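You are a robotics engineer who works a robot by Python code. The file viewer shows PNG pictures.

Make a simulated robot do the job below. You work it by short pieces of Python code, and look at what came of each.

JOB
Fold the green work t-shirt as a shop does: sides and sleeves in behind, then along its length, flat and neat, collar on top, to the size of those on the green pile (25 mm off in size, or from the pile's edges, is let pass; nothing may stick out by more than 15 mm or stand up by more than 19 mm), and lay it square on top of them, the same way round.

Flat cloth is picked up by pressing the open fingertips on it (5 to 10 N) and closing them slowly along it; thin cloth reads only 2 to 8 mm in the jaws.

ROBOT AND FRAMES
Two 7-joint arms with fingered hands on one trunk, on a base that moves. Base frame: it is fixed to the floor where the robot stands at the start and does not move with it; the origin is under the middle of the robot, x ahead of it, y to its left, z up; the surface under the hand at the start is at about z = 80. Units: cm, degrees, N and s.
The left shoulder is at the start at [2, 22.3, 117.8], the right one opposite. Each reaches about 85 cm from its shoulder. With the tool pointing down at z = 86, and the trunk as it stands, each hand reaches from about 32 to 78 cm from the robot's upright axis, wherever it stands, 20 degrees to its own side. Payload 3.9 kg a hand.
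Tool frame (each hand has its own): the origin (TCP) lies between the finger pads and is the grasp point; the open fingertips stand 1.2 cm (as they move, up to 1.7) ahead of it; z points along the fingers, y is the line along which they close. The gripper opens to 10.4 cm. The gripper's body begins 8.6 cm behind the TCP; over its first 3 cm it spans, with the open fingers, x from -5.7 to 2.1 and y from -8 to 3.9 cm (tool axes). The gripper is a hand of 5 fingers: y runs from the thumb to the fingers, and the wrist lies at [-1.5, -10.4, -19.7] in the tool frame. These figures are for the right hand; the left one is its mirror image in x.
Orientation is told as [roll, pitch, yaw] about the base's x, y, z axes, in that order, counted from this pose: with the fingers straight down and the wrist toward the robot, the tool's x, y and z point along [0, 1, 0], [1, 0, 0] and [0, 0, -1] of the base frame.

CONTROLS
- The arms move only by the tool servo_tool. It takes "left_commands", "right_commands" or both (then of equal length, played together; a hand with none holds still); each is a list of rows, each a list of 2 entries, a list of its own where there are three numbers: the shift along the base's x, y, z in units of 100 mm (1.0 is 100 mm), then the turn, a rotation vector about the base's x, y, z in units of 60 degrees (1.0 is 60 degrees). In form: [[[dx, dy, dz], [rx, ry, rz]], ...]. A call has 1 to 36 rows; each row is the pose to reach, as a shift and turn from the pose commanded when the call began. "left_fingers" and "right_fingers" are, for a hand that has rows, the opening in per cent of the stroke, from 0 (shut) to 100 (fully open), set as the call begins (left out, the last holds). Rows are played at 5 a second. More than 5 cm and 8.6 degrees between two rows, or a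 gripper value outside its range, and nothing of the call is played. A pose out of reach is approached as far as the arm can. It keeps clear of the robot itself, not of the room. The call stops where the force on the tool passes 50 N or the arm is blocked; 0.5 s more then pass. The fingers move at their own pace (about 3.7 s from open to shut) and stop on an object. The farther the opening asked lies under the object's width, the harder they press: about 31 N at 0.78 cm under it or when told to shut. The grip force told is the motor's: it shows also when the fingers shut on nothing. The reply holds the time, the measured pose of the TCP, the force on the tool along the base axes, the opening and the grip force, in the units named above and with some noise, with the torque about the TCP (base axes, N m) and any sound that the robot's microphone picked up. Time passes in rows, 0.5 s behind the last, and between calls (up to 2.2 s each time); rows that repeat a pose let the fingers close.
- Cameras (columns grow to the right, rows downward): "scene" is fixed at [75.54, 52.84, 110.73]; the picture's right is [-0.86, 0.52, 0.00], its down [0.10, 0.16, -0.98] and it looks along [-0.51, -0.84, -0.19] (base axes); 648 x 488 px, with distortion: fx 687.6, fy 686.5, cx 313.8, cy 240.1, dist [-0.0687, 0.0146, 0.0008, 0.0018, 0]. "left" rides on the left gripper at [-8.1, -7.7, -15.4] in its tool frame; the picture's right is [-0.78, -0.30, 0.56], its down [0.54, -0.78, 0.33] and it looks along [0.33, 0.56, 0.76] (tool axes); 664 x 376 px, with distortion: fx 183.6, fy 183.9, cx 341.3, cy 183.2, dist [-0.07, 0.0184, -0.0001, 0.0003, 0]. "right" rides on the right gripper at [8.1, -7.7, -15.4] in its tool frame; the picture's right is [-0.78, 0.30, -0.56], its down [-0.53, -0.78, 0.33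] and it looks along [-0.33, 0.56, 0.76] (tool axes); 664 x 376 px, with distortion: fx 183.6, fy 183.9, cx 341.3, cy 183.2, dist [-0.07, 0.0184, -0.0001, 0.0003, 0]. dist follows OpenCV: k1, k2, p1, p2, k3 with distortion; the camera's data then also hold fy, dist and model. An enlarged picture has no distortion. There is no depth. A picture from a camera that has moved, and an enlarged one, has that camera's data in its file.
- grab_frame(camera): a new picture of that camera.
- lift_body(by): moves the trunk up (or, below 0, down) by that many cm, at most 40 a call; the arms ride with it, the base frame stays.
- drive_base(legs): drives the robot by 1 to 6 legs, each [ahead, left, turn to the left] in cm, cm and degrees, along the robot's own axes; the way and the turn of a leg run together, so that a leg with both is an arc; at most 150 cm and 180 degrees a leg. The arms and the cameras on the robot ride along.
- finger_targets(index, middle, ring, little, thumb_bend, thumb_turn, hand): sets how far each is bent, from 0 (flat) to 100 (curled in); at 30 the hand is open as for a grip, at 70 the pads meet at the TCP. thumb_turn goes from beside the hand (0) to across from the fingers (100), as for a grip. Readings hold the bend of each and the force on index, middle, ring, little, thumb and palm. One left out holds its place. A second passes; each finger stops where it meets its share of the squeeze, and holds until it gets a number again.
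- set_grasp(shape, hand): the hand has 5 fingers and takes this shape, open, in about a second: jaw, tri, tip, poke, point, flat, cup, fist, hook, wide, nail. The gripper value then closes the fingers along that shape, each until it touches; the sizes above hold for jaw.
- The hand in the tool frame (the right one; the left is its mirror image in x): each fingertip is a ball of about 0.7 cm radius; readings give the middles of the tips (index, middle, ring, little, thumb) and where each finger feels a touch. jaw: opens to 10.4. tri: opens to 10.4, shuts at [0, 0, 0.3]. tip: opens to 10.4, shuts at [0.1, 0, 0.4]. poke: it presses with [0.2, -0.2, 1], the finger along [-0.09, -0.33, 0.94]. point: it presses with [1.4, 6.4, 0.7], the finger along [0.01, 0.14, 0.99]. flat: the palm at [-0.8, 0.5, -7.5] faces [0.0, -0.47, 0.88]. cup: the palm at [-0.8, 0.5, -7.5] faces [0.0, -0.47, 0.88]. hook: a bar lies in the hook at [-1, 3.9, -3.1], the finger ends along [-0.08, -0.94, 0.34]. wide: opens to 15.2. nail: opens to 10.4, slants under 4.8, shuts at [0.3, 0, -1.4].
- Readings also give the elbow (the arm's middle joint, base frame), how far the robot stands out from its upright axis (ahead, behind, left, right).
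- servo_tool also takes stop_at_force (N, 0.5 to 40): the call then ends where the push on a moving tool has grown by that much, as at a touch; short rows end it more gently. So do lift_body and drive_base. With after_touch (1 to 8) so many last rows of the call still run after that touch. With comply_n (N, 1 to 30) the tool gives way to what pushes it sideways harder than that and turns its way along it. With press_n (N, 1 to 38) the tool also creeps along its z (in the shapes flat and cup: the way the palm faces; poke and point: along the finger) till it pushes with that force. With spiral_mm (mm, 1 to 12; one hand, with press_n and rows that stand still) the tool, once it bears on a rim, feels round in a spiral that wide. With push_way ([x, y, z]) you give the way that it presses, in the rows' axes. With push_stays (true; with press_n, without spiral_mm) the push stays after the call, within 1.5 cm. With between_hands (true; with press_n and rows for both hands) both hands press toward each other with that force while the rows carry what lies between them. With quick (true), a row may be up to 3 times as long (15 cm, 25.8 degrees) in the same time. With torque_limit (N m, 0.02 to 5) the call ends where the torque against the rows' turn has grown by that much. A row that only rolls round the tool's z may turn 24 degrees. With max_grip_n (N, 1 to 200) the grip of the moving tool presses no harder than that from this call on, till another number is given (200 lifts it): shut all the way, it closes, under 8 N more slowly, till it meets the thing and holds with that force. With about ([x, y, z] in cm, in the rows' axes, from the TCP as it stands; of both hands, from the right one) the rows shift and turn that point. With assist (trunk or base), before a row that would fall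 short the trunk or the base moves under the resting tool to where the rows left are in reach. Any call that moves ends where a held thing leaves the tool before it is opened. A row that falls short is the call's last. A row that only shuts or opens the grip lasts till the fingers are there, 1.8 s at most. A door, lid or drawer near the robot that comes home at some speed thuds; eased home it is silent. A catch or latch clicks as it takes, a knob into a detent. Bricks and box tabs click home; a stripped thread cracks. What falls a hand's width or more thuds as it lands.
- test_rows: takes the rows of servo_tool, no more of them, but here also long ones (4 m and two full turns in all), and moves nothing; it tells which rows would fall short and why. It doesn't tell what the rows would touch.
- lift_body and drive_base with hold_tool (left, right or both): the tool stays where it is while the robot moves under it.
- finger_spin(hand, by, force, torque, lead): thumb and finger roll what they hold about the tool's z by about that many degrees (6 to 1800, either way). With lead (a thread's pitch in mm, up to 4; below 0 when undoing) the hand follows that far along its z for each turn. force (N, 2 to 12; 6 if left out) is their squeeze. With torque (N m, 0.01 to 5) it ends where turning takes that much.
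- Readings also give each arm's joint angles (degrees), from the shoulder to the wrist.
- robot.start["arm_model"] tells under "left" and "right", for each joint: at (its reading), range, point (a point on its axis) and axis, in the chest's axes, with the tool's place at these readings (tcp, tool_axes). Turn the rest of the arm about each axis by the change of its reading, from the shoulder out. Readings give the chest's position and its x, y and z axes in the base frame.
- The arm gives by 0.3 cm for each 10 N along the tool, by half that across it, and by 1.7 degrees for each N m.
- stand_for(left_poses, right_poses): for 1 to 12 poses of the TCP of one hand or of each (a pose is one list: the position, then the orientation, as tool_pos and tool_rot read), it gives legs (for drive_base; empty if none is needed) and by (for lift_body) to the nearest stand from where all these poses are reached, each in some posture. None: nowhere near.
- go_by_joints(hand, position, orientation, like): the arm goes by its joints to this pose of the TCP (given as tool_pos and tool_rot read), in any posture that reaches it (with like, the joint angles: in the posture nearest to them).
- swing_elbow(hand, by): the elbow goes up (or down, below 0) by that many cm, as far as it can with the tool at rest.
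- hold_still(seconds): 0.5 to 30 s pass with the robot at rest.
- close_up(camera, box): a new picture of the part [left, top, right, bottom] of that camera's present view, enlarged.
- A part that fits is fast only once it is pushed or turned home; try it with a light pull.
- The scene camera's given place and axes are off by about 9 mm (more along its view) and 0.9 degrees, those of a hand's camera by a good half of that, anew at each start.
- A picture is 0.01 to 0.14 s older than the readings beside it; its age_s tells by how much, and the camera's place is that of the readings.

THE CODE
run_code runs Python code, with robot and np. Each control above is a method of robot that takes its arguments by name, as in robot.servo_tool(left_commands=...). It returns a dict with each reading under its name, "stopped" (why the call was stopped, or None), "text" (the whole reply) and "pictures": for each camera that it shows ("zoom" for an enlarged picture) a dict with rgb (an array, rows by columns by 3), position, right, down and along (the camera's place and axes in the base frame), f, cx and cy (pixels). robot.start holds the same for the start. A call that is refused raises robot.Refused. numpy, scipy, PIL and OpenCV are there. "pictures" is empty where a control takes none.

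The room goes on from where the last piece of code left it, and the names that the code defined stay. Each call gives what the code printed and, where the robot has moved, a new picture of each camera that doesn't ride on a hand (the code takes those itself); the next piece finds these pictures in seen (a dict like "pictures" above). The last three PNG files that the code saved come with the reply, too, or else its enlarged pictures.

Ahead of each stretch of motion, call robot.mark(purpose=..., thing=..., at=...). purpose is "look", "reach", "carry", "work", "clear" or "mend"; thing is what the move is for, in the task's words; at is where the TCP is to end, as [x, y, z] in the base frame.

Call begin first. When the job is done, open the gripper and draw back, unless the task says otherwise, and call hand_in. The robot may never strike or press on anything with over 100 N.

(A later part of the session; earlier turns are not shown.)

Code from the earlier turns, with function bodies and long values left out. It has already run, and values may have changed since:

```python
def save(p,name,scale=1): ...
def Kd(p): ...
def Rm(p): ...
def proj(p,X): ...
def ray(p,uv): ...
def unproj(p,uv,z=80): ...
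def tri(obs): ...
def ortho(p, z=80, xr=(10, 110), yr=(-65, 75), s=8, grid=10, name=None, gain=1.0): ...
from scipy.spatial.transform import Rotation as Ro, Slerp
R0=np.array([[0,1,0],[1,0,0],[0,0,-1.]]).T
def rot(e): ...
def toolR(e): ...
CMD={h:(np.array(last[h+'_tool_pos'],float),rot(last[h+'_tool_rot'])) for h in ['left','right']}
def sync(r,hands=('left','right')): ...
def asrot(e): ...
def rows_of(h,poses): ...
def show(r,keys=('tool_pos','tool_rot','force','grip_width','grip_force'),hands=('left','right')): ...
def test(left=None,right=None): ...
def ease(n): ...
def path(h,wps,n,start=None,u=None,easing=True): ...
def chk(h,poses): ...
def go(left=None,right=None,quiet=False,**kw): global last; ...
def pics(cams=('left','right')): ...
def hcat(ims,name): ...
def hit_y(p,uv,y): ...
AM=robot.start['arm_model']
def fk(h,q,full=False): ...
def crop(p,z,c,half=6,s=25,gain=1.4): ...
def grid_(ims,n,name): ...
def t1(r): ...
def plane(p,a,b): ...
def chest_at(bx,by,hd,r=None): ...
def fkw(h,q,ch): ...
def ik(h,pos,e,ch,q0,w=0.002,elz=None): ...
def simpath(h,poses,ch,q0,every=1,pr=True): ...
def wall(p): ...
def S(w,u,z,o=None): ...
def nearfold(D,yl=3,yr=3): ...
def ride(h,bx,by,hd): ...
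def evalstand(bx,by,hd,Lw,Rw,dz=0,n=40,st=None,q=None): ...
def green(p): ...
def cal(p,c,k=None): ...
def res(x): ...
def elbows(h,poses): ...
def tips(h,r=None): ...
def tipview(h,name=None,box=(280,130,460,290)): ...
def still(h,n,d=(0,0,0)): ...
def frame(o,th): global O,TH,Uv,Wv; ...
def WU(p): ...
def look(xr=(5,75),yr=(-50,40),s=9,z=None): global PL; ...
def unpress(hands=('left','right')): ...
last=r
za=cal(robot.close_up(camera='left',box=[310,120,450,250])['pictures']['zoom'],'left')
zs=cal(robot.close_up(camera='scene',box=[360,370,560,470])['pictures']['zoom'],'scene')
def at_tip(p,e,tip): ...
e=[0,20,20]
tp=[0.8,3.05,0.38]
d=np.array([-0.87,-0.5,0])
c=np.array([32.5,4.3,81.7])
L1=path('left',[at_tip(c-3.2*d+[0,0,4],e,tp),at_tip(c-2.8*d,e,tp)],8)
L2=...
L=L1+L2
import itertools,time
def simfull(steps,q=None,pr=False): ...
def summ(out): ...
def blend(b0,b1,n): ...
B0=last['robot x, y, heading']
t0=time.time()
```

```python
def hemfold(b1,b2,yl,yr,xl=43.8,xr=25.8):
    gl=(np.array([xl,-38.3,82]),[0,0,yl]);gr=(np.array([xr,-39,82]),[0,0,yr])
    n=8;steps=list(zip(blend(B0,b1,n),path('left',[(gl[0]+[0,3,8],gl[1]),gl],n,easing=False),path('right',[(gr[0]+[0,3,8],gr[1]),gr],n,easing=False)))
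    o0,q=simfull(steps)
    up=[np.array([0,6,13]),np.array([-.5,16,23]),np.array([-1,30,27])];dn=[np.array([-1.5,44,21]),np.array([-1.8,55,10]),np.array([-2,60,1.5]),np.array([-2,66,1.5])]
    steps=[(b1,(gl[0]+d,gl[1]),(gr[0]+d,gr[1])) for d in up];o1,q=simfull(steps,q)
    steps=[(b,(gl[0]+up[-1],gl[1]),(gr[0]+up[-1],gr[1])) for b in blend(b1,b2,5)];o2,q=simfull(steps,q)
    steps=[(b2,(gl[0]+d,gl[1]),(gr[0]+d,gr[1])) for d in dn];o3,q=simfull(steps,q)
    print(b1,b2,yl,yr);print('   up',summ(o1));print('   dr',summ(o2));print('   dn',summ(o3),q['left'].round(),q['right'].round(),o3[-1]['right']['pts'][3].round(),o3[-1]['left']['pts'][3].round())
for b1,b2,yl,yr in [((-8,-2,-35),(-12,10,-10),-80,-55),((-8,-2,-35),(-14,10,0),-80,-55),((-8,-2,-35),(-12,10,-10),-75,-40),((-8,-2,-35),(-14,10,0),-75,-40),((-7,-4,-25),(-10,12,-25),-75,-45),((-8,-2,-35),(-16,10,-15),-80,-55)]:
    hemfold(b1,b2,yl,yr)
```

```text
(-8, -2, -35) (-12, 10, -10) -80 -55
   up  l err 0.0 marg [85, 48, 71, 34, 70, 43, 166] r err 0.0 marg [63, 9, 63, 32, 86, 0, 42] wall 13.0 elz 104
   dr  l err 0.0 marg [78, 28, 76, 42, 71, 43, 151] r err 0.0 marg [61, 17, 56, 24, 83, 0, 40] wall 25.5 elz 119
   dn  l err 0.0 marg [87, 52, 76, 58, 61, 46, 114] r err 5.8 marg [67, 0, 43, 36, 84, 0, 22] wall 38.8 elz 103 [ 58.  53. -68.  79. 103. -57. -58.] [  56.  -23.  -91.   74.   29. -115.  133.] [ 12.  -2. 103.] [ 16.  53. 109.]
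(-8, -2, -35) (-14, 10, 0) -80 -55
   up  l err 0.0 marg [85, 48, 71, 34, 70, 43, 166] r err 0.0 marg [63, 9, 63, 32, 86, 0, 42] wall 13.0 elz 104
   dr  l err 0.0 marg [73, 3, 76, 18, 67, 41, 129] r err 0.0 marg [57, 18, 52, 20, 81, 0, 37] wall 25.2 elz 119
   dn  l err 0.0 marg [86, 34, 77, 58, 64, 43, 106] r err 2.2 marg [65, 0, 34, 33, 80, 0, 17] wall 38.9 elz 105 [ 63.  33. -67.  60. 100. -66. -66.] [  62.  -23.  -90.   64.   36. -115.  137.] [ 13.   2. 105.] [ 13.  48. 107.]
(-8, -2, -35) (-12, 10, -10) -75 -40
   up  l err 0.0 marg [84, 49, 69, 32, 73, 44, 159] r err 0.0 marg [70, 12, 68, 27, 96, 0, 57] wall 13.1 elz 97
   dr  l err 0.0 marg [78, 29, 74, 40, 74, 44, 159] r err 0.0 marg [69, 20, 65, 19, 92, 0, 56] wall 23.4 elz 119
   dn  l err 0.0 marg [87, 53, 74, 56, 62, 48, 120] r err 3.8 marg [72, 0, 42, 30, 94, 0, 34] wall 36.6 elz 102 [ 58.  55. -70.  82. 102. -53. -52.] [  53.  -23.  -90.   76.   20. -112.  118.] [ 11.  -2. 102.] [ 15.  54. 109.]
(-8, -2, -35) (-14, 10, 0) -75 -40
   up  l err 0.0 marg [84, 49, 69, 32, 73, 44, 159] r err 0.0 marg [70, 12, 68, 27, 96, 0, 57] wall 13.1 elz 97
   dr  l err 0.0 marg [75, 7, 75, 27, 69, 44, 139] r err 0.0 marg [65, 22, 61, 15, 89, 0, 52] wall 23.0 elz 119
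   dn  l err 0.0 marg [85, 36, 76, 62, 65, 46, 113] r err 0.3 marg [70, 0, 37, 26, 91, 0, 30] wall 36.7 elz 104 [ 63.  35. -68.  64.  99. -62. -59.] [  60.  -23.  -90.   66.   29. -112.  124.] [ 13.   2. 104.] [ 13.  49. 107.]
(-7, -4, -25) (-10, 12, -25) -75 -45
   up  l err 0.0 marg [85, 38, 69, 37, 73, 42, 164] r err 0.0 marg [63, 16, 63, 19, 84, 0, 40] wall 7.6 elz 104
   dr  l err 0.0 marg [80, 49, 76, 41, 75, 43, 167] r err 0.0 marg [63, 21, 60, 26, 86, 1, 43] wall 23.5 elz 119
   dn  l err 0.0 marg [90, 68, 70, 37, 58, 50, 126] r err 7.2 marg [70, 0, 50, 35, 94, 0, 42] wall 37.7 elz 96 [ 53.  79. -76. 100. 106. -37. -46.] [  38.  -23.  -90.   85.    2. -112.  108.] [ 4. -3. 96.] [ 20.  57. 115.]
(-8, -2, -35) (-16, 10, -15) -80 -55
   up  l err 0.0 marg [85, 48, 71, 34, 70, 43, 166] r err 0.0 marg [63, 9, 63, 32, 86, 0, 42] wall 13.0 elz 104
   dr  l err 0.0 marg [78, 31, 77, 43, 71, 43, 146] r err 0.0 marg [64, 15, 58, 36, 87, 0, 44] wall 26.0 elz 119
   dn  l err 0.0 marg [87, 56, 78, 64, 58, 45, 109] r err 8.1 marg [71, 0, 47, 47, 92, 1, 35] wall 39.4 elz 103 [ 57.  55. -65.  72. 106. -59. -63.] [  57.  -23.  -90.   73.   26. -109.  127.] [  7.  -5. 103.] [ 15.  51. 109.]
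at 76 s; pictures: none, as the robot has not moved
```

```python
for b1,b2,yl,yr in [((-7,0,-30),(-11,10,12),-80,-50),((-7,0,-30),(-9,8,20),-80,-50),((-5,2,-28),(-8,10,18),-80,-55),((-5,2,-28),(-6,8,25),-80,-55),((-4,2,-25),(-10,11,12),-75,-45)]:
    hemfold(b1,b2,yl,yr)
def carry(b3,b4,yl,yr,q=None,dz=0):
    # left near / right far at the collar end, then hang, turn, lay on the pile
    mid=np.array([32.5,19.5,82.]);half=9.5
    def pair(m,ang,pit):
        v=np.array([np.cos(np.radians(ang)),np.sin(np.radians(ang)),0])
        return (m-half*v,Ro.from_euler('z',ang+yl,degrees=True)*rot([0,pit,0])),(m+half*v,Ro.from_euler('z',ang+yr,degrees=True)*rot([0,pit,0]))
    b3=tuple(b3)+(dz,);b4=tuple(b4)+(dz,)
    q={'left':np.array([40.,40,-50,110,10,-90,60]),'right':np.array([60.,20,-60,80,50,-70,40])}
    o0,q=simfull([(b3,*pair(mid+[0,0,8],a,0)) for a in(-60,-40,-20,2)]+[(b3,*pair(mid,2,0))],q)
    s1=[(b3,*pair(np.array(m,float),a,p)) for m,a,p in[((32.5,18,92),2,0),((33,17,105),2,-10),((34,17,119),2,-20)]];o1,q=simfull(s1,q)
    Bs=blend(b3,b4,4)
    s2=[(b,*pair(np.array(m,float),a,p)) for b,(m,a,p) in zip(Bs,[((38,25,120),-20,-25),((45,33,120),-42,-30),((52,42,120),-64,-35),((58,49,120),-86,-40)])];o2,q=simfull(s2,q)
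    s3=[(b4,*pair(np.array(m,float),a,p)) for m,a,p in[((53,48.6,113),-86,-35),((43,48,104),-86,-22),((34,47.4,94),-86,-10),((29,47,86),-86,0),((20,46.4,86),-86,0)]];o3,q=simfull(s3,q)
    print(b3,b4,yl,yr);print('   gr',summ(o0[-1:]),o0[-1]['left']['pts'][3].round(),o0[-1]['right']['pts'][3].round());print('   up',summ(o1));print('   tr',summ(o2));print('   dn',summ(o3))
for b3,b4 in [((-8,0,35),(-3,11,25)),((-6,6,40),(-6,6,40)),((-5,10,35),(-5,10,35)),((-10,5,30),(-2,12,30))]:
    carry(b3,b4,80,100)
```

```text
(-7, 0, -30) (-11, 10, 12) -80 -50
   up  l err 0.0 marg [86, 37, 72, 38, 73, 41, 167] r err 0.0 marg [63, 18, 63, 24, 86, 0, 42] wall 13.0 elz 101
   dr  l err 2.1 marg [68, 0, 57, 31, 43, 41, 132] r err 0.0 marg [46, 28, 45, 4, 72, 0, 29] wall 24.0 elz 118
   dn  l err 0.0 marg [74, 21, 52, 52, 44, 54, 99] r err 0.0 marg [58, 3, 30, 17, 72, 5, 5] wall 40.1 elz 111 [ 76.  21. -93.  54. 120. -59. -73.] [  85.  -20. -116.   74.   77. -100.  159.] [ 22.   7. 116.] [ 14.  48. 111.]
(-7, 0, -30) (-9, 8, 20) -80 -50
   up  l err 0.0 marg [86, 37, 72, 38, 73, 41, 167] r err 0.0 marg [63, 18, 63, 24, 86, 0, 42] wall 13.0 elz 101
   dr  l err 3.2 marg [68, 0, 57, 41, 42, 41, 134] r err 1.5 marg [38, 29, 40, 0, 61, 0, 18] wall 24.0 elz 118
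   dn  l err 0.0 marg [74, 15, 52, 45, 43, 52, 94] r err 0.0 marg [44, 0, 9, 12, 56, 17, 0] wall 43.6 elz 111 [ 76.  12. -93.  47. 121. -62. -78.] [  96.  -23. -128.   77.   96.  -88.  166.] [ 23.  11. 121.] [ 13.  45. 111.]
(-5, 2, -28) (-8, 10, 18) -80 -55
   up  l err 0.0 marg [87, 30, 74, 37, 77, 39, 165] r err 0.0 marg [60, 22, 61, 19, 79, 0, 34] wall 12.3 elz 104
   dr  l err 2.9 marg [67, 0, 57, 42, 44, 40, 137] r err 1.7 marg [36, 32, 38, 0, 59, 0, 16] wall 24.7 elz 117
   dn  l err 0.0 marg [73, 17, 51, 55, 45, 55, 100] r err 1.1 marg [34, 0, 9, 11, 48, 26, 0] wall 46.2 elz 111 [ 76.  17. -95.  57. 119. -58. -72.] [  97.  -23. -128.   79.   98.  -89.  171.] [ 24.  12. 121.] [ 14.  48. 111.]
(-5, 2, -28) (-6, 8, 25) -80 -55
   up  l err 0.0 marg [87, 30, 74, 37, 77, 39, 165] r err 0.0 marg [60, 22, 61, 19, 79, 0, 34] wall 12.3 elz 104
   dr  l err 3.7 marg [67, 0, 57, 48, 43, 40, 138] r err 4.1 marg [32, 33, 37, 0, 48, 0, 6] wall 24.7 elz 117
   dn  l err 0.0 marg [73, 13, 50, 50, 43, 54, 96] r err 2.2 marg [20, 0, 6, 8, 38, 30, 0] wall 51.1 elz 111 [ 77.  11. -95.  52. 120. -61. -76.] [ 100.  -23. -132.   79.  106.  -85.  172.] [ 26.  13. 123.] [ 13.  46. 111.]
(-4, 2, -25) (-10, 11, 12) -75 -45
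   up  l err 0.0 marg [86, 27, 72, 36, 81, 39, 158] r err 0.0 marg [62, 27, 64, 12, 82, 0, 39] wall 11.4 elz 99
   dr  l err 1.6 marg [68, 0, 57, 35, 47, 40, 141] r err 0.1 marg [46, 36, 47, 0, 73, 0, 33] wall 23.3 elz 118
   dn  l err 0.0 marg [73, 23, 51, 59, 48, 58, 109] r err 0.0 marg [59, 5, 30, 12, 74, 4, 6] wall 39.8 elz 112 [ 76.  24. -94.  62. 116. -53. -63.] [  85.  -18. -116.   80.   74. -100.  159.] [ 24.   7. 116.] [ 14.  50. 112.]
(-8, 0, 35, 0) (-3, 11, 25, 0) 80 100
   gr  l err 0.0 marg [73, 2, 106, 46, 112, 7, 102] r err 0.0 marg [118, 56, 89, 65, 86, 56, 136] wall 36.9 elz 90 [-8. 11. 90.] [ 35. -18. 103.]
   up  l err 15.2 marg [76, 0, 95, 26, 90, 0, 111] r err 0.0 marg [93, 62, 92, 50, 63, 37, 144] wall 33.1 elz 91
   tr  l err 5.1 marg [97, 0, 112, 29, 110, 0, 133] r err 0.0 marg [88, 25, 87, 46, 84, 31, 110] wall 36.0 elz 101
   dn  l err 0.0 marg [76, 24, 122, 27, 128, 12, 132] r err 0.0 marg [95, 13, 60, 45, 149, 0, 71] wall 60.0 elz 88
(-6, 6, 40, 0) (-6, 6, 40, 0) 80 100
   gr  l err 0.0 marg [70, 0, 93, 48, 111, 3, 96] r err 0.0 marg [112, 76, 87, 47, 83, 63, 142] wall 35.7 elz 90 [-7. 15. 90.] [ 38. -19. 105.]
   up  l err 18.5 marg [69, 0, 80, 22, 86, 0, 106] r err 0.0 marg [97, 82, 91, 34, 53, 42, 148] wall 31.3 elz 90
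   tr  l err 7.4 marg [75, 0, 102, 5, 118, 0, 110] r err 0.0 marg [86, 38, 86, 36, 77, 29, 107] wall 34.3 elz 101
   dn  l err 13.5 marg [79, 18, 132, 0, 120, 40, 101] r err 0.0 marg [93, 22, 68, 49, 148, 0, 69] wall 59.5 elz 98
(-5, 10, 35, 0) (-5, 10, 35, 0) 80 100
   gr  l err 0.0 marg [92, 7, 33, 48, 100, 7, 7] r err 0.0 marg [112, 75, 85, 45, 82, 63, 139] wall 36.2 elz 105 [ 15.  37. 112.] [ 37. -19. 105.]
   up  l err 1.0 marg [23, 0, 44, 42, 51, 0, 6] r err 0.0 marg [96, 81, 90, 33, 49, 41, 145] wall 31.9 elz 109
   tr  l err 0.0 marg [25, 18, 4, 11, 75, 16, 45] r err 0.0 marg [86, 38, 85, 35, 72, 27, 107] wall 34.6 elz 114
   dn  l err 1.5 marg [52, 39, 0, 42, 89, 95, 0] r err 0.0 marg [93, 22, 59, 42, 140, 0, 62] wall 59.7 elz 98
(-10, 5, 30, 0) (-2, 12, 30, 0) 80 100
   gr  l err 0.0 marg [76, 0, 103, 51, 112, 3, 94] r err 0.0 marg [117, 56, 89, 68, 82, 53, 128] wall 38.8 elz 91 [-7. 16. 91.] [ 31. -17. 103.]
   up  l err 17.4 marg [75, 0, 93, 28, 88, 0, 104] r err 0.0 marg [92, 61, 92, 54, 59, 34, 136] wall 34.9 elz 91
   tr  l err 6.7 marg [96, 0, 108, 30, 108, 0, 133] r err 0.0 marg [90, 32, 89, 43, 79, 24, 111] wall 36.9 elz 100
   dn  l err 0.0 marg [77, 21, 129, 27, 128, 13, 134] r err 0.0 marg [97, 17, 52, 40, 135, 0, 55] wall 60.7 elz 88
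at 76 s; pictures: none, as the robot has not moved
```

```python
def virt(b,pose):
    """pose as seen from base b, re-expressed for the present base"""
    c=last['robot x, y, heading'];Rz=Ro.from_euler('z',c[2]-b[2],degrees=True);dz=b[3] if len(b)>3 else 0
    return (Rz.apply(np.array(pose[0],float)-[b[0],b[1],dz])+[c[0],c[1],0],Rz*asrot(pose[1]))
def vtest(steps):
    return test(left=[virt(b,l) for b,l,r in steps],right=[virt(b,r) for b,l,r in steps])['text'].split('\nleft fingertips')[0][:420]
def hemsteps(b1,b2,yl,yr,xl=43.8,xr=25.5,pe=20,dyr=10,ya=33):
    gl=np.array([xl,-38.3,82]);gr=np.array([xr,-39,82]);n=4
    st=list(zip(blend(B0,b1,n),path('left',[(gl+[0,3,8],[0,0,yl]),(gl,[0,0,yl])],n,easing=False),path('right',[(gr+[0,3,8],[0,0,yr]),(gr,[0,0,yr])],n,easing=False)))
    def P(b,d,p,dy=0): return (b,(gl+d,[0,p,yl]),(gr+d,[0,p,yr+dy]))
    st+=[P(b1,[0,6,13],3),P(b1,[-.5,17,23],10),P(b1,[-1,ya,27],pe,dyr/2)]
    st+=[P(b,[-1,ya,27],pe,dyr/2) for b in blend(b1,b2,3)]
    st+=[P(b2,[-1.5,44,21],pe,dyr),P(b2,[-1.8,55,10],pe,dyr),P(b2,[-2,60,2],pe,dyr),P(b2,[-2,68,2],pe,dyr)]
    return st
for a in [((-7,0,-30),(-16,11,3),-85,-55),((-7,0,-30),(-18,11,0),-85,-60),((-7,0,-30),(-14,10,5),-85,-55),((-7,0,-30),(-20,11,-3),-90,-65)]:
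    st=hemsteps(*a);o,q=simfull(st);print(a,'\n  ',summ(o[:4]),'\n  ',summ(o[4:7]),'\n  ',summ(o[7:10]),'\n  ',summ(o[10:]),'\n  ',vtest(st))
```

```text
((-7, 0, -30), (-16, 11, 3), -85, -55) 
    l err 0.0 marg [91, 13, 60, 18, 83, 36, 101] r err 0.0 marg [89, 49, 103, 21, 125, 5, 104] wall 10.9 elz 94 
    l err 0.0 marg [81, 34, 76, 47, 72, 20, 161] r err 0.0 marg [74, 18, 70, 27, 80, 0, 49] wall 11.9 elz 104 
    l err 5.7 marg [67, 0, 57, 18, 55, 22, 127] r err 0.0 marg [73, 33, 72, 28, 77, 0, 48] wall 23.7 elz 121 
    l err 2.5 marg [73, 1, 55, 0, 56, 30, 84] r err 0.0 marg [79, 8, 51, 32, 83, 5, 37] wall 32.6 elz 110 
   left hand would fall short: row 10, 11 (row 10: joint 2 at its end (1 is at the shoulder); short by 11.5 cm and 8.0 degrees; another posture of the arm reaches the last pose; with assist the robot looks for a place from which the rows are in reach)
((-7, 0, -30), (-18, 11, 0), -85, -60) 
    l err 0.0 marg [91, 13, 60, 18, 83, 36, 101] r err 0.0 marg [89, 48, 102, 21, 126, 3, 101] wall 11.1 elz 94 
    l err 0.0 marg [81, 34, 76, 47, 72, 20, 161] r err 0.0 marg [73, 18, 68, 28, 79, 0, 43] wall 11.0 elz 107 
    l err 6.0 marg [68, 0, 57, 11, 55, 22, 124] r err 0.0 marg [73, 32, 71, 35, 79, 0, 45] wall 24.2 elz 121 
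    l err 1.8 marg [73, 5, 55, 0, 56, 30, 84] r err 0.0 marg [79, 3, 52, 39, 85, 5, 38] wall 33.5 elz 110 
   left hand would fall short: row 10, 11 (row 10: joint 4 at its end (1 is at the shoulder); short by 11.8 cm and 9.0 degrees; another posture of the arm reaches the last pose; with assist the robot looks for a place from which the rows are in reach)
((-7, 0, -30), (-14, 10, 5), -85, -55) 
    l err 0.0 marg [91, 13, 60, 18, 83, 36, 101] r err 0.0 marg [89, 49, 103, 21, 125, 5, 104] wall 10.9 elz 94 
    l err 0.0 marg [81, 34, 76, 47, 72, 20, 161] r err 0.0 marg [74, 18, 70, 27, 80, 0, 49] wall 11.9 elz 104 
    l err 4.7 marg [67, 0, 57, 21, 54, 22, 129] r err 0.0 marg [71, 34, 71, 23, 73, 0, 45] wall 23.1 elz 121 
    l err 0.0 marg [73, 9, 49, 24, 55, 32, 108] r err 0.0 marg [77, 9, 49, 27, 80, 5, 31] wall 32.1 elz 111 
   left hand would fall short: row 10, 11 (row 10: joint 2 at its end (1 is at the shoulder); short by 9.1 cm and 7.0 degrees; another posture of the arm reaches the last pose; with assist the robot looks for a place from which the rows are in reach)
((-7, 0, -30), (-20, 11, -3), -90, -65) 
    l err 0.2 marg [91, 8, 60, 6, 78, 36, 102] r err 0.0 marg [89, 46, 102, 22, 127, 0, 97] wall 11.2 elz 94 
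    l err 0.0 marg [82, 33, 78, 48, 71, 18, 154] r err 0.0 marg [72, 18, 66, 29, 77, 0, 38] wall 10.5 elz 109 
    l err 6.7 marg [69, 0, 75, 5, 74, 20, 116] r err 0.0 marg [73, 30, 71, 43, 78, 0, 42] wall 24.7 elz 121 
    l err 2.0 marg [75, 8, 74, 0, 74, 29, 79] r err 1.1 marg [79, 0, 52, 47, 86, 5, 39] wall 34.7 elz 110 
   left hand would fall short: row 4, 10, 11, 12 (row 4: the arm is stretched; short by 0.3 cm and 0.0 degrees; another posture of the arm reaches the last pose; with assist the robot looks for a place from which the rows are in reach)
right hand would fall short: row 14 (row 14: the arm would meet the robot's body; short by 1.4 cm and 0.0 degrees; no clear posture reaches the last pose from here; it does with the base
at 76 s; pictures: scene
```

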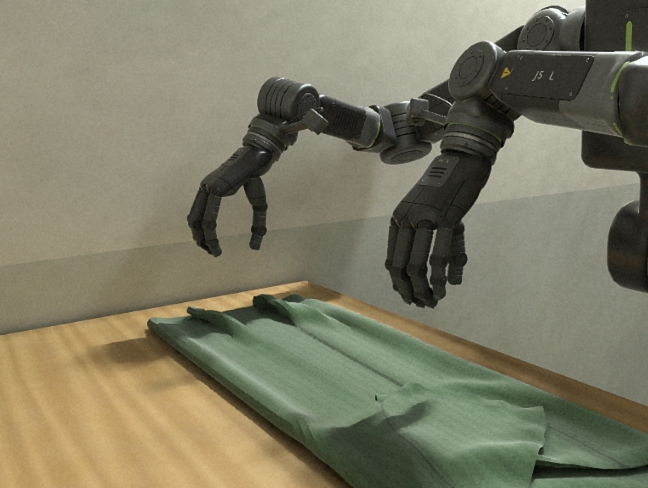

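```python
def hemsteps(b1,b2,yl,yr,ya=40,pl=5,pr_=20,dyr=10,xl=43.8,xr=25.5):
    gl=np.array([xl,-38.3,82]);gr=np.array([xr,-39,82]);n=4
    st=list(zip(blend(B0,b1,n),path('left',[(gl+[0,3,8],[0,0,yl]),(gl,[0,0,yl])],n,easing=False),path('right',[(gr+[0,3,8],[0,0,yr]),(gr,[0,0,yr])],n,easing=False)))
    def P(b,d,f,g=0): return (b,(gl+d,[0,pl*f+g,yl+5*f]),(gr+d,[0,pr_*f,yr+dyr*f]))
    st+=[P(b1,[0,6,13],.2),P(b1,[-.5,17,23],.5),P(b1,[-1,ya,23],1)]
    st+=[P(b,[-1,ya,23],1) for b in blend(b1,b2,3)]
    st+=[P(b2,[-1.5,48,17],1),P(b2,[-1.8,55,10],1),P(b2,[-2,60,2],1,5),P(b2,[-2,67,2],1,10)]
    return st
for a in [((-6,0,-30),(-13,11,3),-85,-55,40),((-6,0,-30),(-13,10,5),-85,-55,42),((-6,0,-30),(-15,10,2),-80,-55,40),((-5,1,-28),(-12,9,8),-80,-55,42)]:
    st=hemsteps(*a);o,q=simfull(st);print(a,'\n  ',summ(o[:4]),'\n  ',summ(o[4:7]),'\n  ',summ(o[7:10]),'\n  ',summ(o[10:]),'\n  ',vtest(st))
```

```text
((-6, 0, -30), (-13, 11, 3), -85, -55, 40) 
    l err 0.0 marg [91, 16, 60, 26, 85, 36, 101] r err 0.0 marg [88, 51, 103, 20, 125, 5, 104] wall 10.8 elz 94 
    l err 0.0 marg [87, 36, 75, 29, 68, 42, 165] r err 0.0 marg [80, 7, 71, 25, 88, 0, 47] wall 11.7 elz 104 
    l err 0.0 marg [80, 18, 76, 43, 71, 39, 137] r err 0.0 marg [79, 23, 71, 24, 80, 0, 42] wall 28.9 elz 117 
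    l err 0.0 marg [88, 33, 71, 58, 72, 42, 118] r err 0.0 marg [85, 11, 52, 30, 88, 4, 32] wall 36.1 elz 108 
   every row is in reach
((-6, 0, -30), (-13, 10, 5), -85, -55, 42) 
    l err 0.0 marg [91, 16, 60, 26, 85, 36, 101] r err 0.0 marg [88, 51, 103, 20, 125, 5, 104] wall 10.8 elz 94 
    l err 0.0 marg [87, 36, 75, 29, 66, 42, 163] r err 0.0 marg [80, 4, 71, 25, 88, 0, 47] wall 11.7 elz 104 
    l err 0.0 marg [80, 20, 76, 45, 69, 38, 135] r err 0.0 marg [79, 19, 71, 25, 79, 0, 38] wall 30.6 elz 117 
    l err 0.0 marg [87, 31, 70, 55, 70, 42, 115] r err 0.0 marg [84, 11, 52, 30, 87, 4, 30] wall 36.0 elz 109 
   every row is in reach
((-6, 0, -30), (-15, 10, 2), -80, -55, 40) 
    l err 0.0 marg [91, 18, 60, 31, 89, 35, 99] r err 0.0 marg [88, 51, 103, 20, 125, 5, 104] wall 10.8 elz 94 
    l err 0.0 marg [86, 37, 72, 28, 71, 43, 162] r err 0.0 marg [80, 7, 71, 25, 88, 0, 47] wall 11.7 elz 104 
    l err 0.0 marg [80, 19, 75, 41, 71, 40, 139] r err 0.0 marg [80, 21, 71, 29, 83, 0, 45] wall 29.2 elz 118 
    l err 0.0 marg [87, 34, 71, 53, 72, 43, 119] r err 0.0 marg [85, 7, 53, 36, 90, 4, 37] wall 36.3 elz 109 
   every row is in reach
((-5, 1, -28), (-12, 9, 8), -80, -55, 42) 
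    l err 0.0 marg [91, 11, 60, 23, 88, 35, 99] r err 0.0 marg [87, 55, 106, 19, 125, 5, 104] wall 10.7 elz 94 
    l err 0.0 marg [86, 32, 73, 27, 71, 42, 162] r err 0.0 marg [79, 8, 71, 21, 86, 0, 43] wall 11.5 elz 104 
    l err 0.0 marg [81, 20, 76, 44, 71, 40, 141] r err 0.0 marg [78, 22, 70, 22, 77, 0, 32] wall 30.4 elz 117 
    l err 0.0 marg [88, 30, 70, 56, 73, 43, 120] r err 0.0 marg [83, 12, 51, 27, 85, 4, 25] wall 36.1 elz 109 
   every row is in reach
at 76 s; pictures: scene
```

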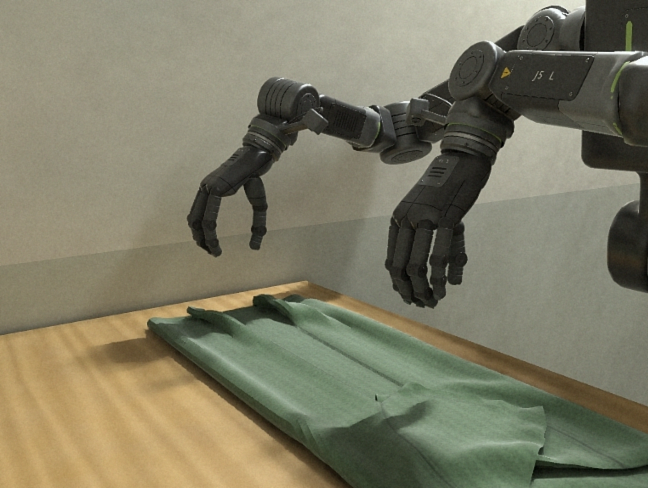

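```python
def leg_to(b):
    c=last['robot x, y, heading'];d=Ro.from_euler('z',-c[2],degrees=True).apply([b[0]-c[0],b[1]-c[1],0]);T=np.radians(b[2]-c[2])
    k=np.sin(T/2)/(T/2) if abs(T)>1e-6 else 1
    v=Ro.from_euler('z',-T/2).apply(d)/k
    return [float(v[0]),float(v[1]),float(b[2]-c[2])]
b1=(-6,0,-30)
tl=virt(b1,([43.8,-34,91],[0,0,-85]));tr=virt(b1,([25.5,-34.5,91],[0,0,-55]))
L=path('left',[(tl[0]+[-6,4,2],[0,4,-35]),tl],12);R=path('right',[tr],12)
print(tl[0],tr[0],chk('left',L),chk('right',R),t1(test(left=L,right=R)));o=elbows('right',R);o2=elbows('left',L);print(leg_to(b1))
if 'every row' in t1(test(left=L,right=R)) and min(wall(x[2][3]) for x in o)>9.3:
    robot.mark(purpose='reach',thing='green work t-shirt',at=[43.8,-38.3,81.8])
    r=go(left=L,right=R,left_fingers=48,right_fingers=48);show(r,('elbow','joint angles'))
    look(xr=(10,60),yr=(-50,35),s=10)
```

```text
[49.21103763  0.72002695 91.        ] [33.66316287 -8.94452635 91.        ] [2.64 6.44] [2.86 2.84] every row is in reach
right err 0.00 min wall 10.6 min elbow z 95.6 end elbow [ 10.4 -28.7  95.6] q [  37.   22.  -45.  118.    7. -114.   68.]
left err 0.00 min wall 86.0 min elbow z 111.9 end elbow [ 22.4  30.9 111.9] q [ 77.  10. -80.  59.  80. -52. -10.]
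[6.11464066068218, -3.5599393388926175, -30.3]
t 79.7 stopped None
  left {'tool_pos': [49.27, 0.83, 90.87], 'tool_rot': [-0.1, -0.1, -54.8], 'force': [0.1, 0.1, -0.2], 'grip_width': 4.86, 'grip_force': 0.0}
  right {'tool_pos': [33.75, -8.93, 91.01], 'tool_rot': [0.0, 0.0, -24.7], 'force': [0.1, 0.0, 0.5], 'grip_width': 4.89, 'grip_force': 0.0}
t 79.7 stopped None
  left {'elbow': [22.4, 31.3, 112.1], 'joint angles': [77.2, 10.5, -80.8, 59.2, 80.4, -51.5, -9.4]}
  right {'elbow': [10.5, -28.9, 95.9], 'joint angles': [37.8, 22.9, -45.1, 118.9, 7.8, -114.3, 68.5]}
at 80 s; pictures: scene, g.png, o.png
```

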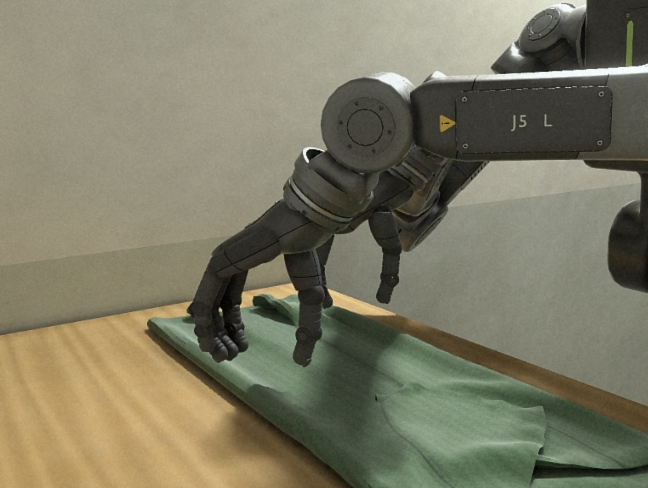

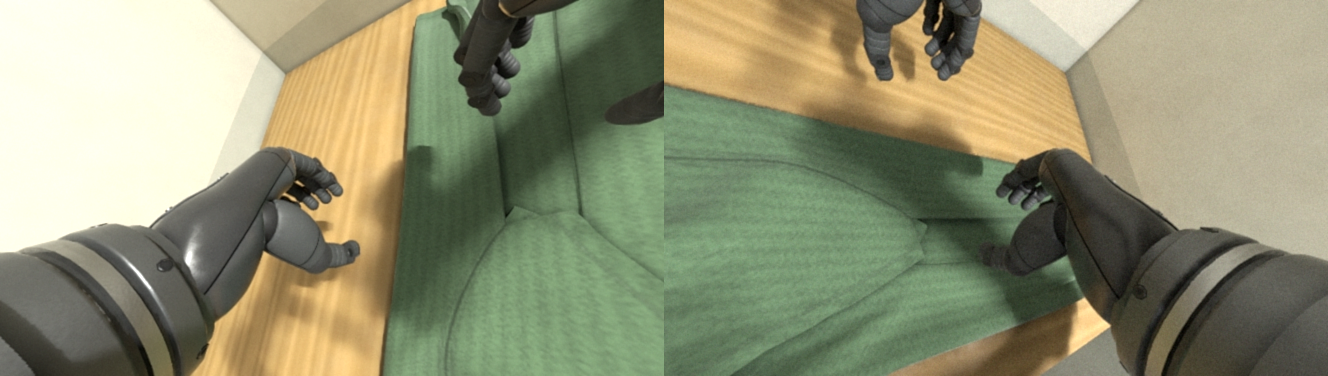

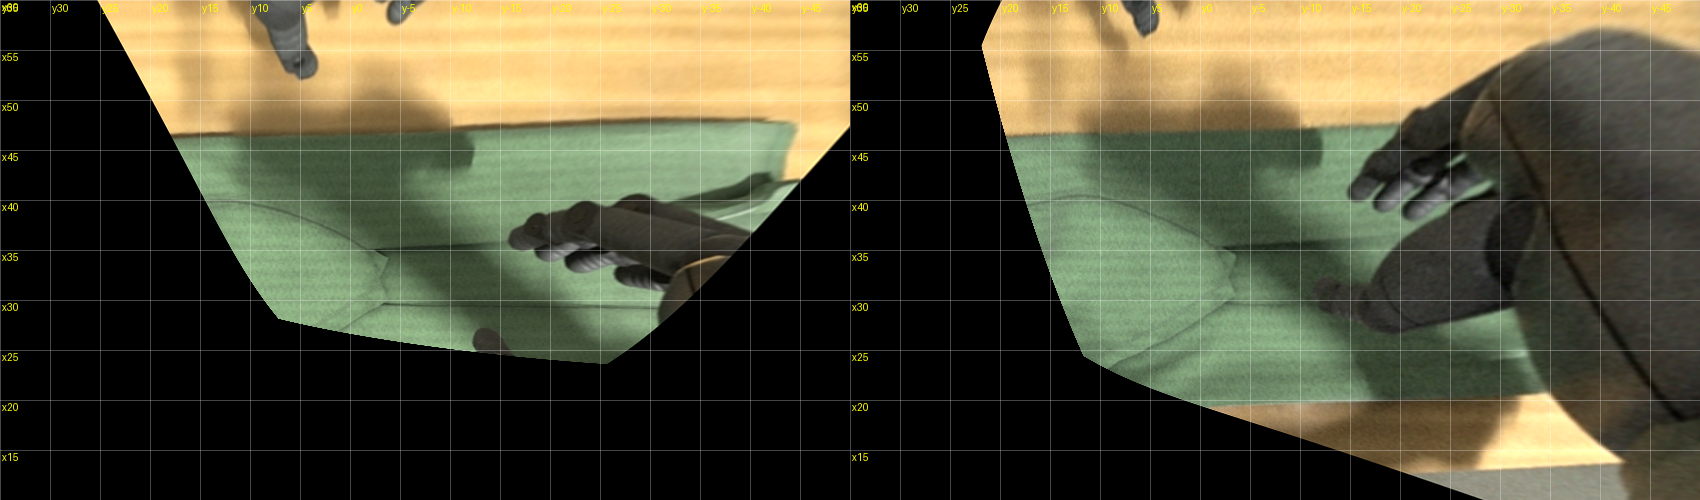

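```python
r=robot.drive_base(legs=[leg_to(b1)]); last=r; sync(r); show(r,('tool_pos','tool_rot','elbow')); print(r['robot x, y, heading'])
look(xr=(14,56),yr=(-54,-14),s=20)
zs=robot.close_up(camera='scene',box=[130,270,350,350])['pictures']['zoom'];save(zs,'z1.png',2)
```

```text
t 81.7 stopped None
  left {'tool_pos': [43.94, -33.87, 90.95], 'tool_rot': [-0.1, -0.1, -85.1], 'elbow': [36.2, 5.9, 112.2]}
  right {'tool_pos': [25.6, -34.43, 91.05], 'tool_rot': [0.1, 0.0, -55.0], 'elbow': [-4.5, -40.0, 95.9]}
[-5.96, -0.57, -30.0]
at 82 s; pictures: scene, g.png, o.png, z1.png
```

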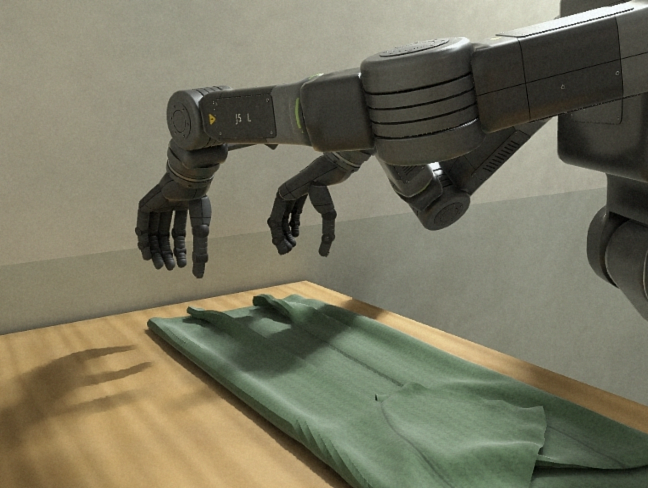

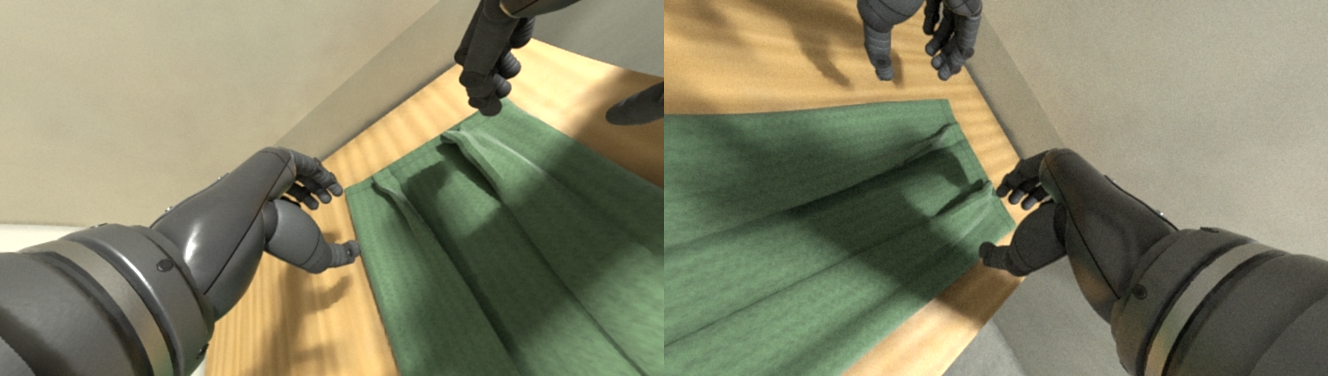

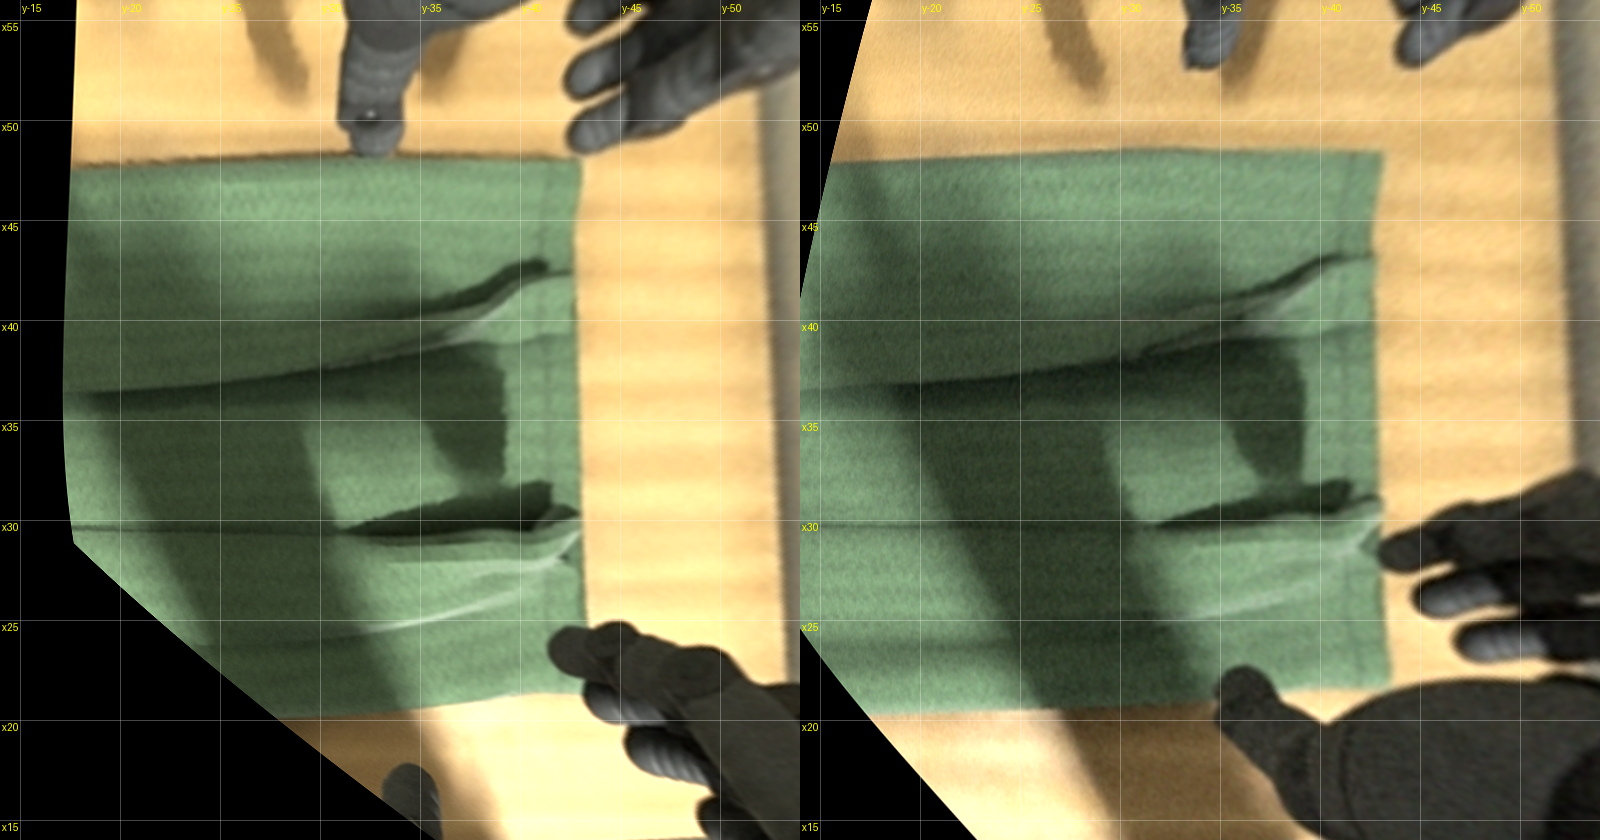

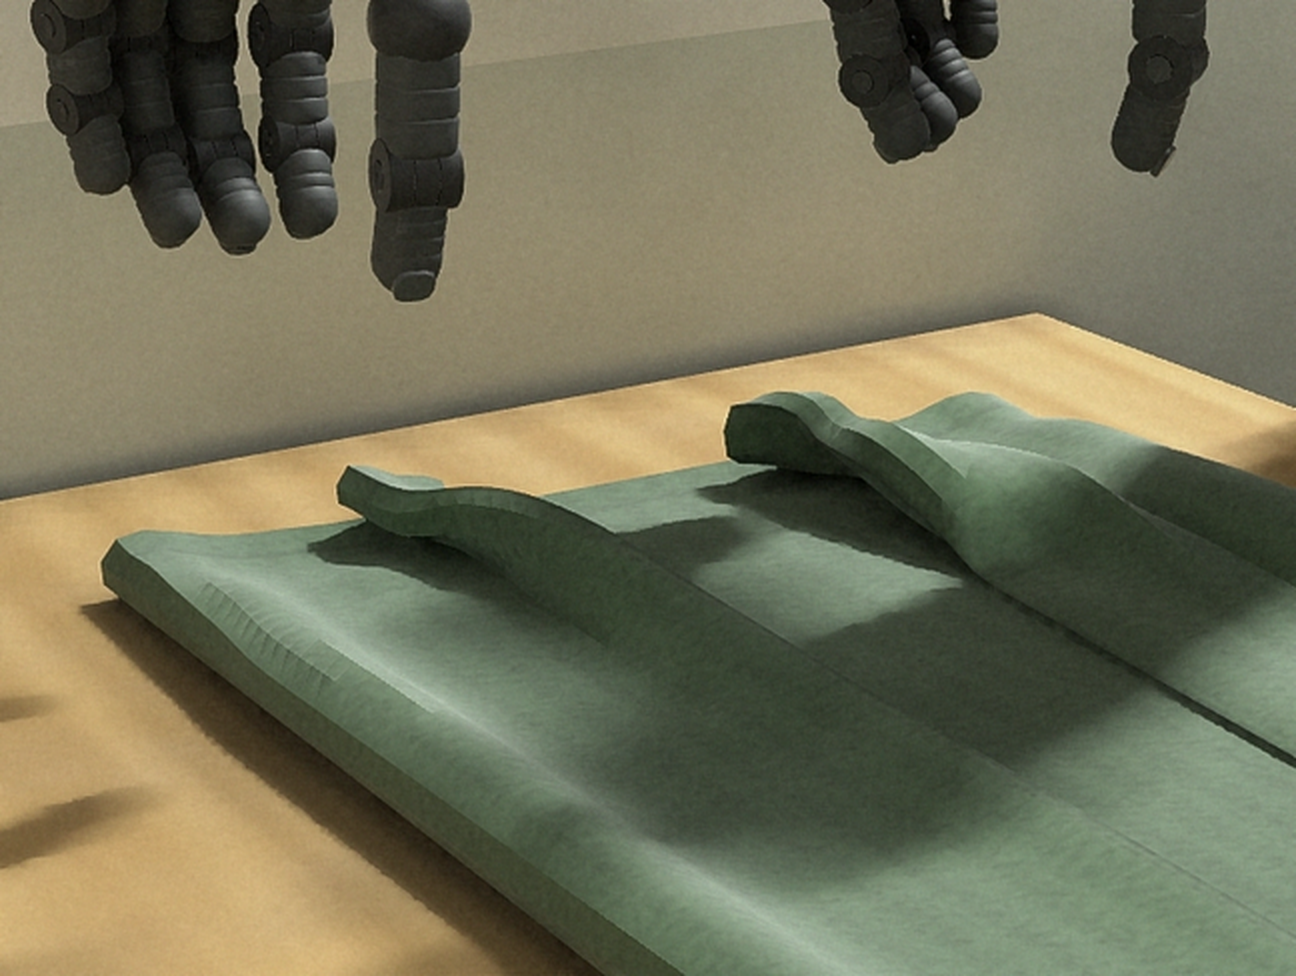

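```python
B0=last['robot x, y, heading'];b1=tuple(B0);b2=(-13,10.5,4)
yl,yr=-86,-63
gl=np.array([44.3,-38.7,82.1]);gr=np.array([25.3,-39.1,82.1])
def P(b,d,pl_,pr_,dyl,dyr): return (b,(gl+d,[0,pl_,yl+dyl]),(gr+d,[0,pr_,yr+dyr]))
st=[P(b1,[0,0,0],0,0,0,0),P(b1,[0,6,13],1,5,1,2),P(b1,[-.5,17,23],3,12,3,6),P(b1,[-1,40,23],5,20,5,12)]+[P(b,[-1,40,23],5,20,5,12) for b in blend(b1,b2,3)]+[P(b2,[-1.5,48,17],5,20,5,12),P(b2,[-2,58,2],10,20,5,12),P(b2,[-2,66,2],15,20,5,14)]
o,q=simfull(st);print(summ(o[:4]),'\n',summ(o[4:7]),'\n',summ(o[7:]));v=vtest(st);print(v)
L=path('left',[(gl+[0,0.8,3],[0,0,yl]),(gl,[0,0,yl])],8);R=path('right',[(gr+[0,0.8,3],[0,0,yr+1]),(gr,[0,0,yr])],8)
print(chk('left',L),chk('right',R),t1(test(left=L,right=R)))
if 'every row' in v:
    robot.mark(purpose='reach',thing='green work t-shirt',at=[float(v) for v in gl])
    r=go(left=L,right=R)
    r=go(left=still('left',7),right=still('right',7),press_n=7)
    hcat([tipview('left'),tipview('right',box=(240,130,420,290))],'g.png')
```

```text
l err 0.0 marg [83, 12, 70, 17, 67, 44, 135] r err 0.0 marg [79, 8, 70, 26, 85, 0, 40] wall 10.4 elz 94 
  l err 0.0 marg [78, 13, 72, 34, 66, 39, 131] r err 0.0 marg [78, 23, 70, 23, 78, 0, 35] wall 29.0 elz 118 
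  l err 0.0 marg [86, 29, 67, 52, 68, 43, 116] r err 0.0 marg [84, 14, 51, 29, 86, 4, 26] wall 36.2 elz 109
every row is in reach
[1.61 0.21] [1.61 1.59] every row is in reach
t 84.5 stopped None
  left {'tool_pos': [44.28, -38.75, 82.15], 'tool_rot': [0.2, 0.0, -86.1], 'force': [-0.1, 0.0, 0.0], 'grip_width': 4.86, 'grip_force': 0.1}
  right {'tool_pos': [25.29, -39.14, 82.08], 'tool_rot': [-0.3, 0.1, -63.0], 'force': [-0.1, 0.1, 0.5], 'grip_width': 4.89, 'grip_force': 0.0}
t 86.5 stopped None
  left {'tool_pos': [44.21, -38.87, 81.56], 'tool_rot': [0.2, -0.5, -86.1], 'force': [-0.1, 2.0, 8.0], 'grip_width': 4.89, 'grip_force': 0.0}
  right {'tool_pos': [25.37, -39.14, 81.64], 'tool_rot': [-0.2, -0.4, -63.0], 'force': [-0.3, -0.9, 6.7], 'grip_width': 4.98, 'grip_force': 0.1}
at 87 s; pictures: scene, g.png
```

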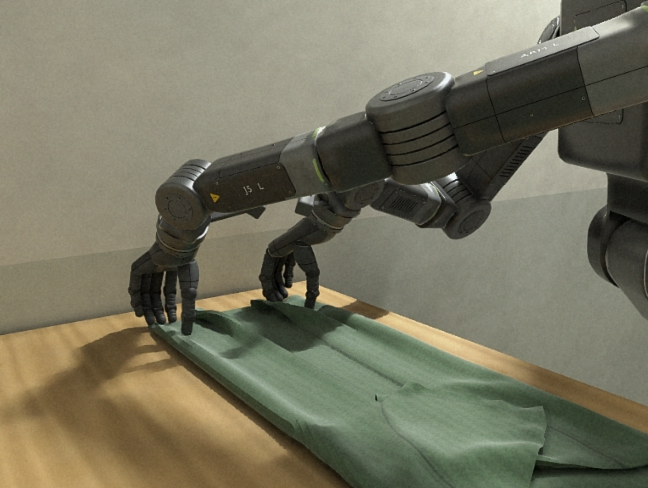

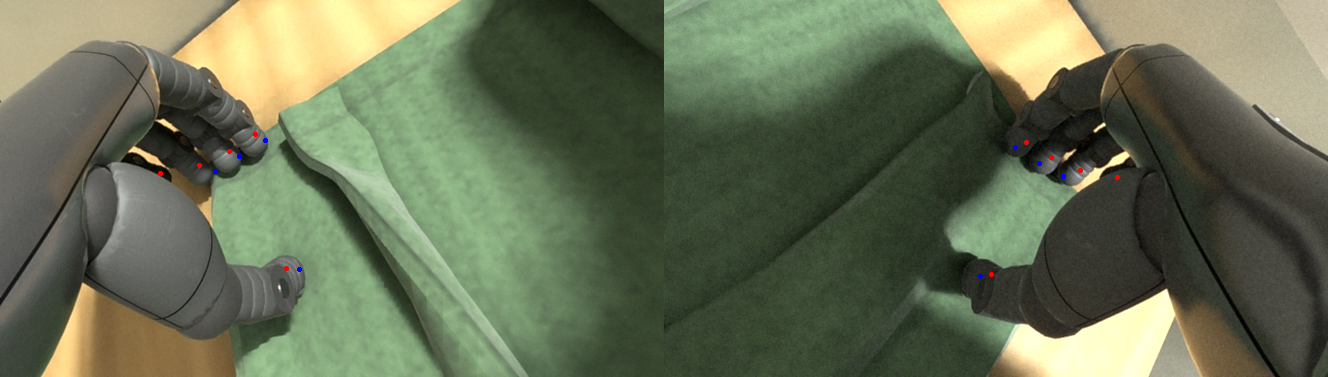

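```python
r=go(left=still('left',9),right=still('right',9),press_n=8,left_fingers=0,right_fingers=0)
g1=[tipview('left',box=(290,140,470,300)),tipview('right',box=(220,140,400,300))]
unpress()
gl,gr=CMD['left'][0].copy(),CMD['right'][0].copy()
L=path('left',[(gl+[0,0.4,3],[0,0,yl]),(gl+[0,2.0,7],[0,1,yl])],6);R=path('right',[(gr+[0,0.4,3],[0,1,yr]),(gr+[0,2.0,7],[0,3,yr+1])],6)
robot.mark(purpose='work',thing='green work t-shirt',at=[float(v) for v in L[-1][0]])
r=go(left=L,right=R);show(r,('elbow',))
grid_(g1+[tipview('left',box=(290,60,600,300)),tipview('right',box=(90,60,400,300))],2,'g.png')
save(robot.close_up(camera='scene',box=[90,230,370,400])['pictures']['zoom'],'z1.png',2)
```

```text
t 91.3 stopped None
  left {'tool_pos': [44.22, -38.8, 81.64], 'tool_rot': [0.2, -0.2, -86.1], 'force': [-0.2, 2.3, 8.2], 'grip_width': 0.0, 'grip_force': 30.4}
  right {'tool_pos': [25.46, -39.09, 81.69], 'tool_rot': [0.0, -0.3, -62.9], 'force': [2.1, -0.2, 7.0], 'grip_width': 0.0, 'grip_force': 31.0}
t 93.1 stopped None
  left {'tool_pos': [44.22, -36.71, 88.18], 'tool_rot': [-0.4, 1.2, -86.0], 'force': [-0.6, 0.2, -0.4], 'grip_width': 0.0, 'grip_force': 31.2}
  right {'tool_pos': [25.32, -37.14, 88.24], 'tool_rot': [0.0, 3.3, -62.1], 'force': [0.6, 0.0, 0.0], 'grip_width': 0.0, 'grip_force': 30.9}
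t 93.1 stopped None
  left {'elbow': [33.8, 1.5, 111.6]}
  right {'elbow': [-5.6, -39.5, 95.0]}
at 94 s; pictures: scene, g.png, z1.png
```

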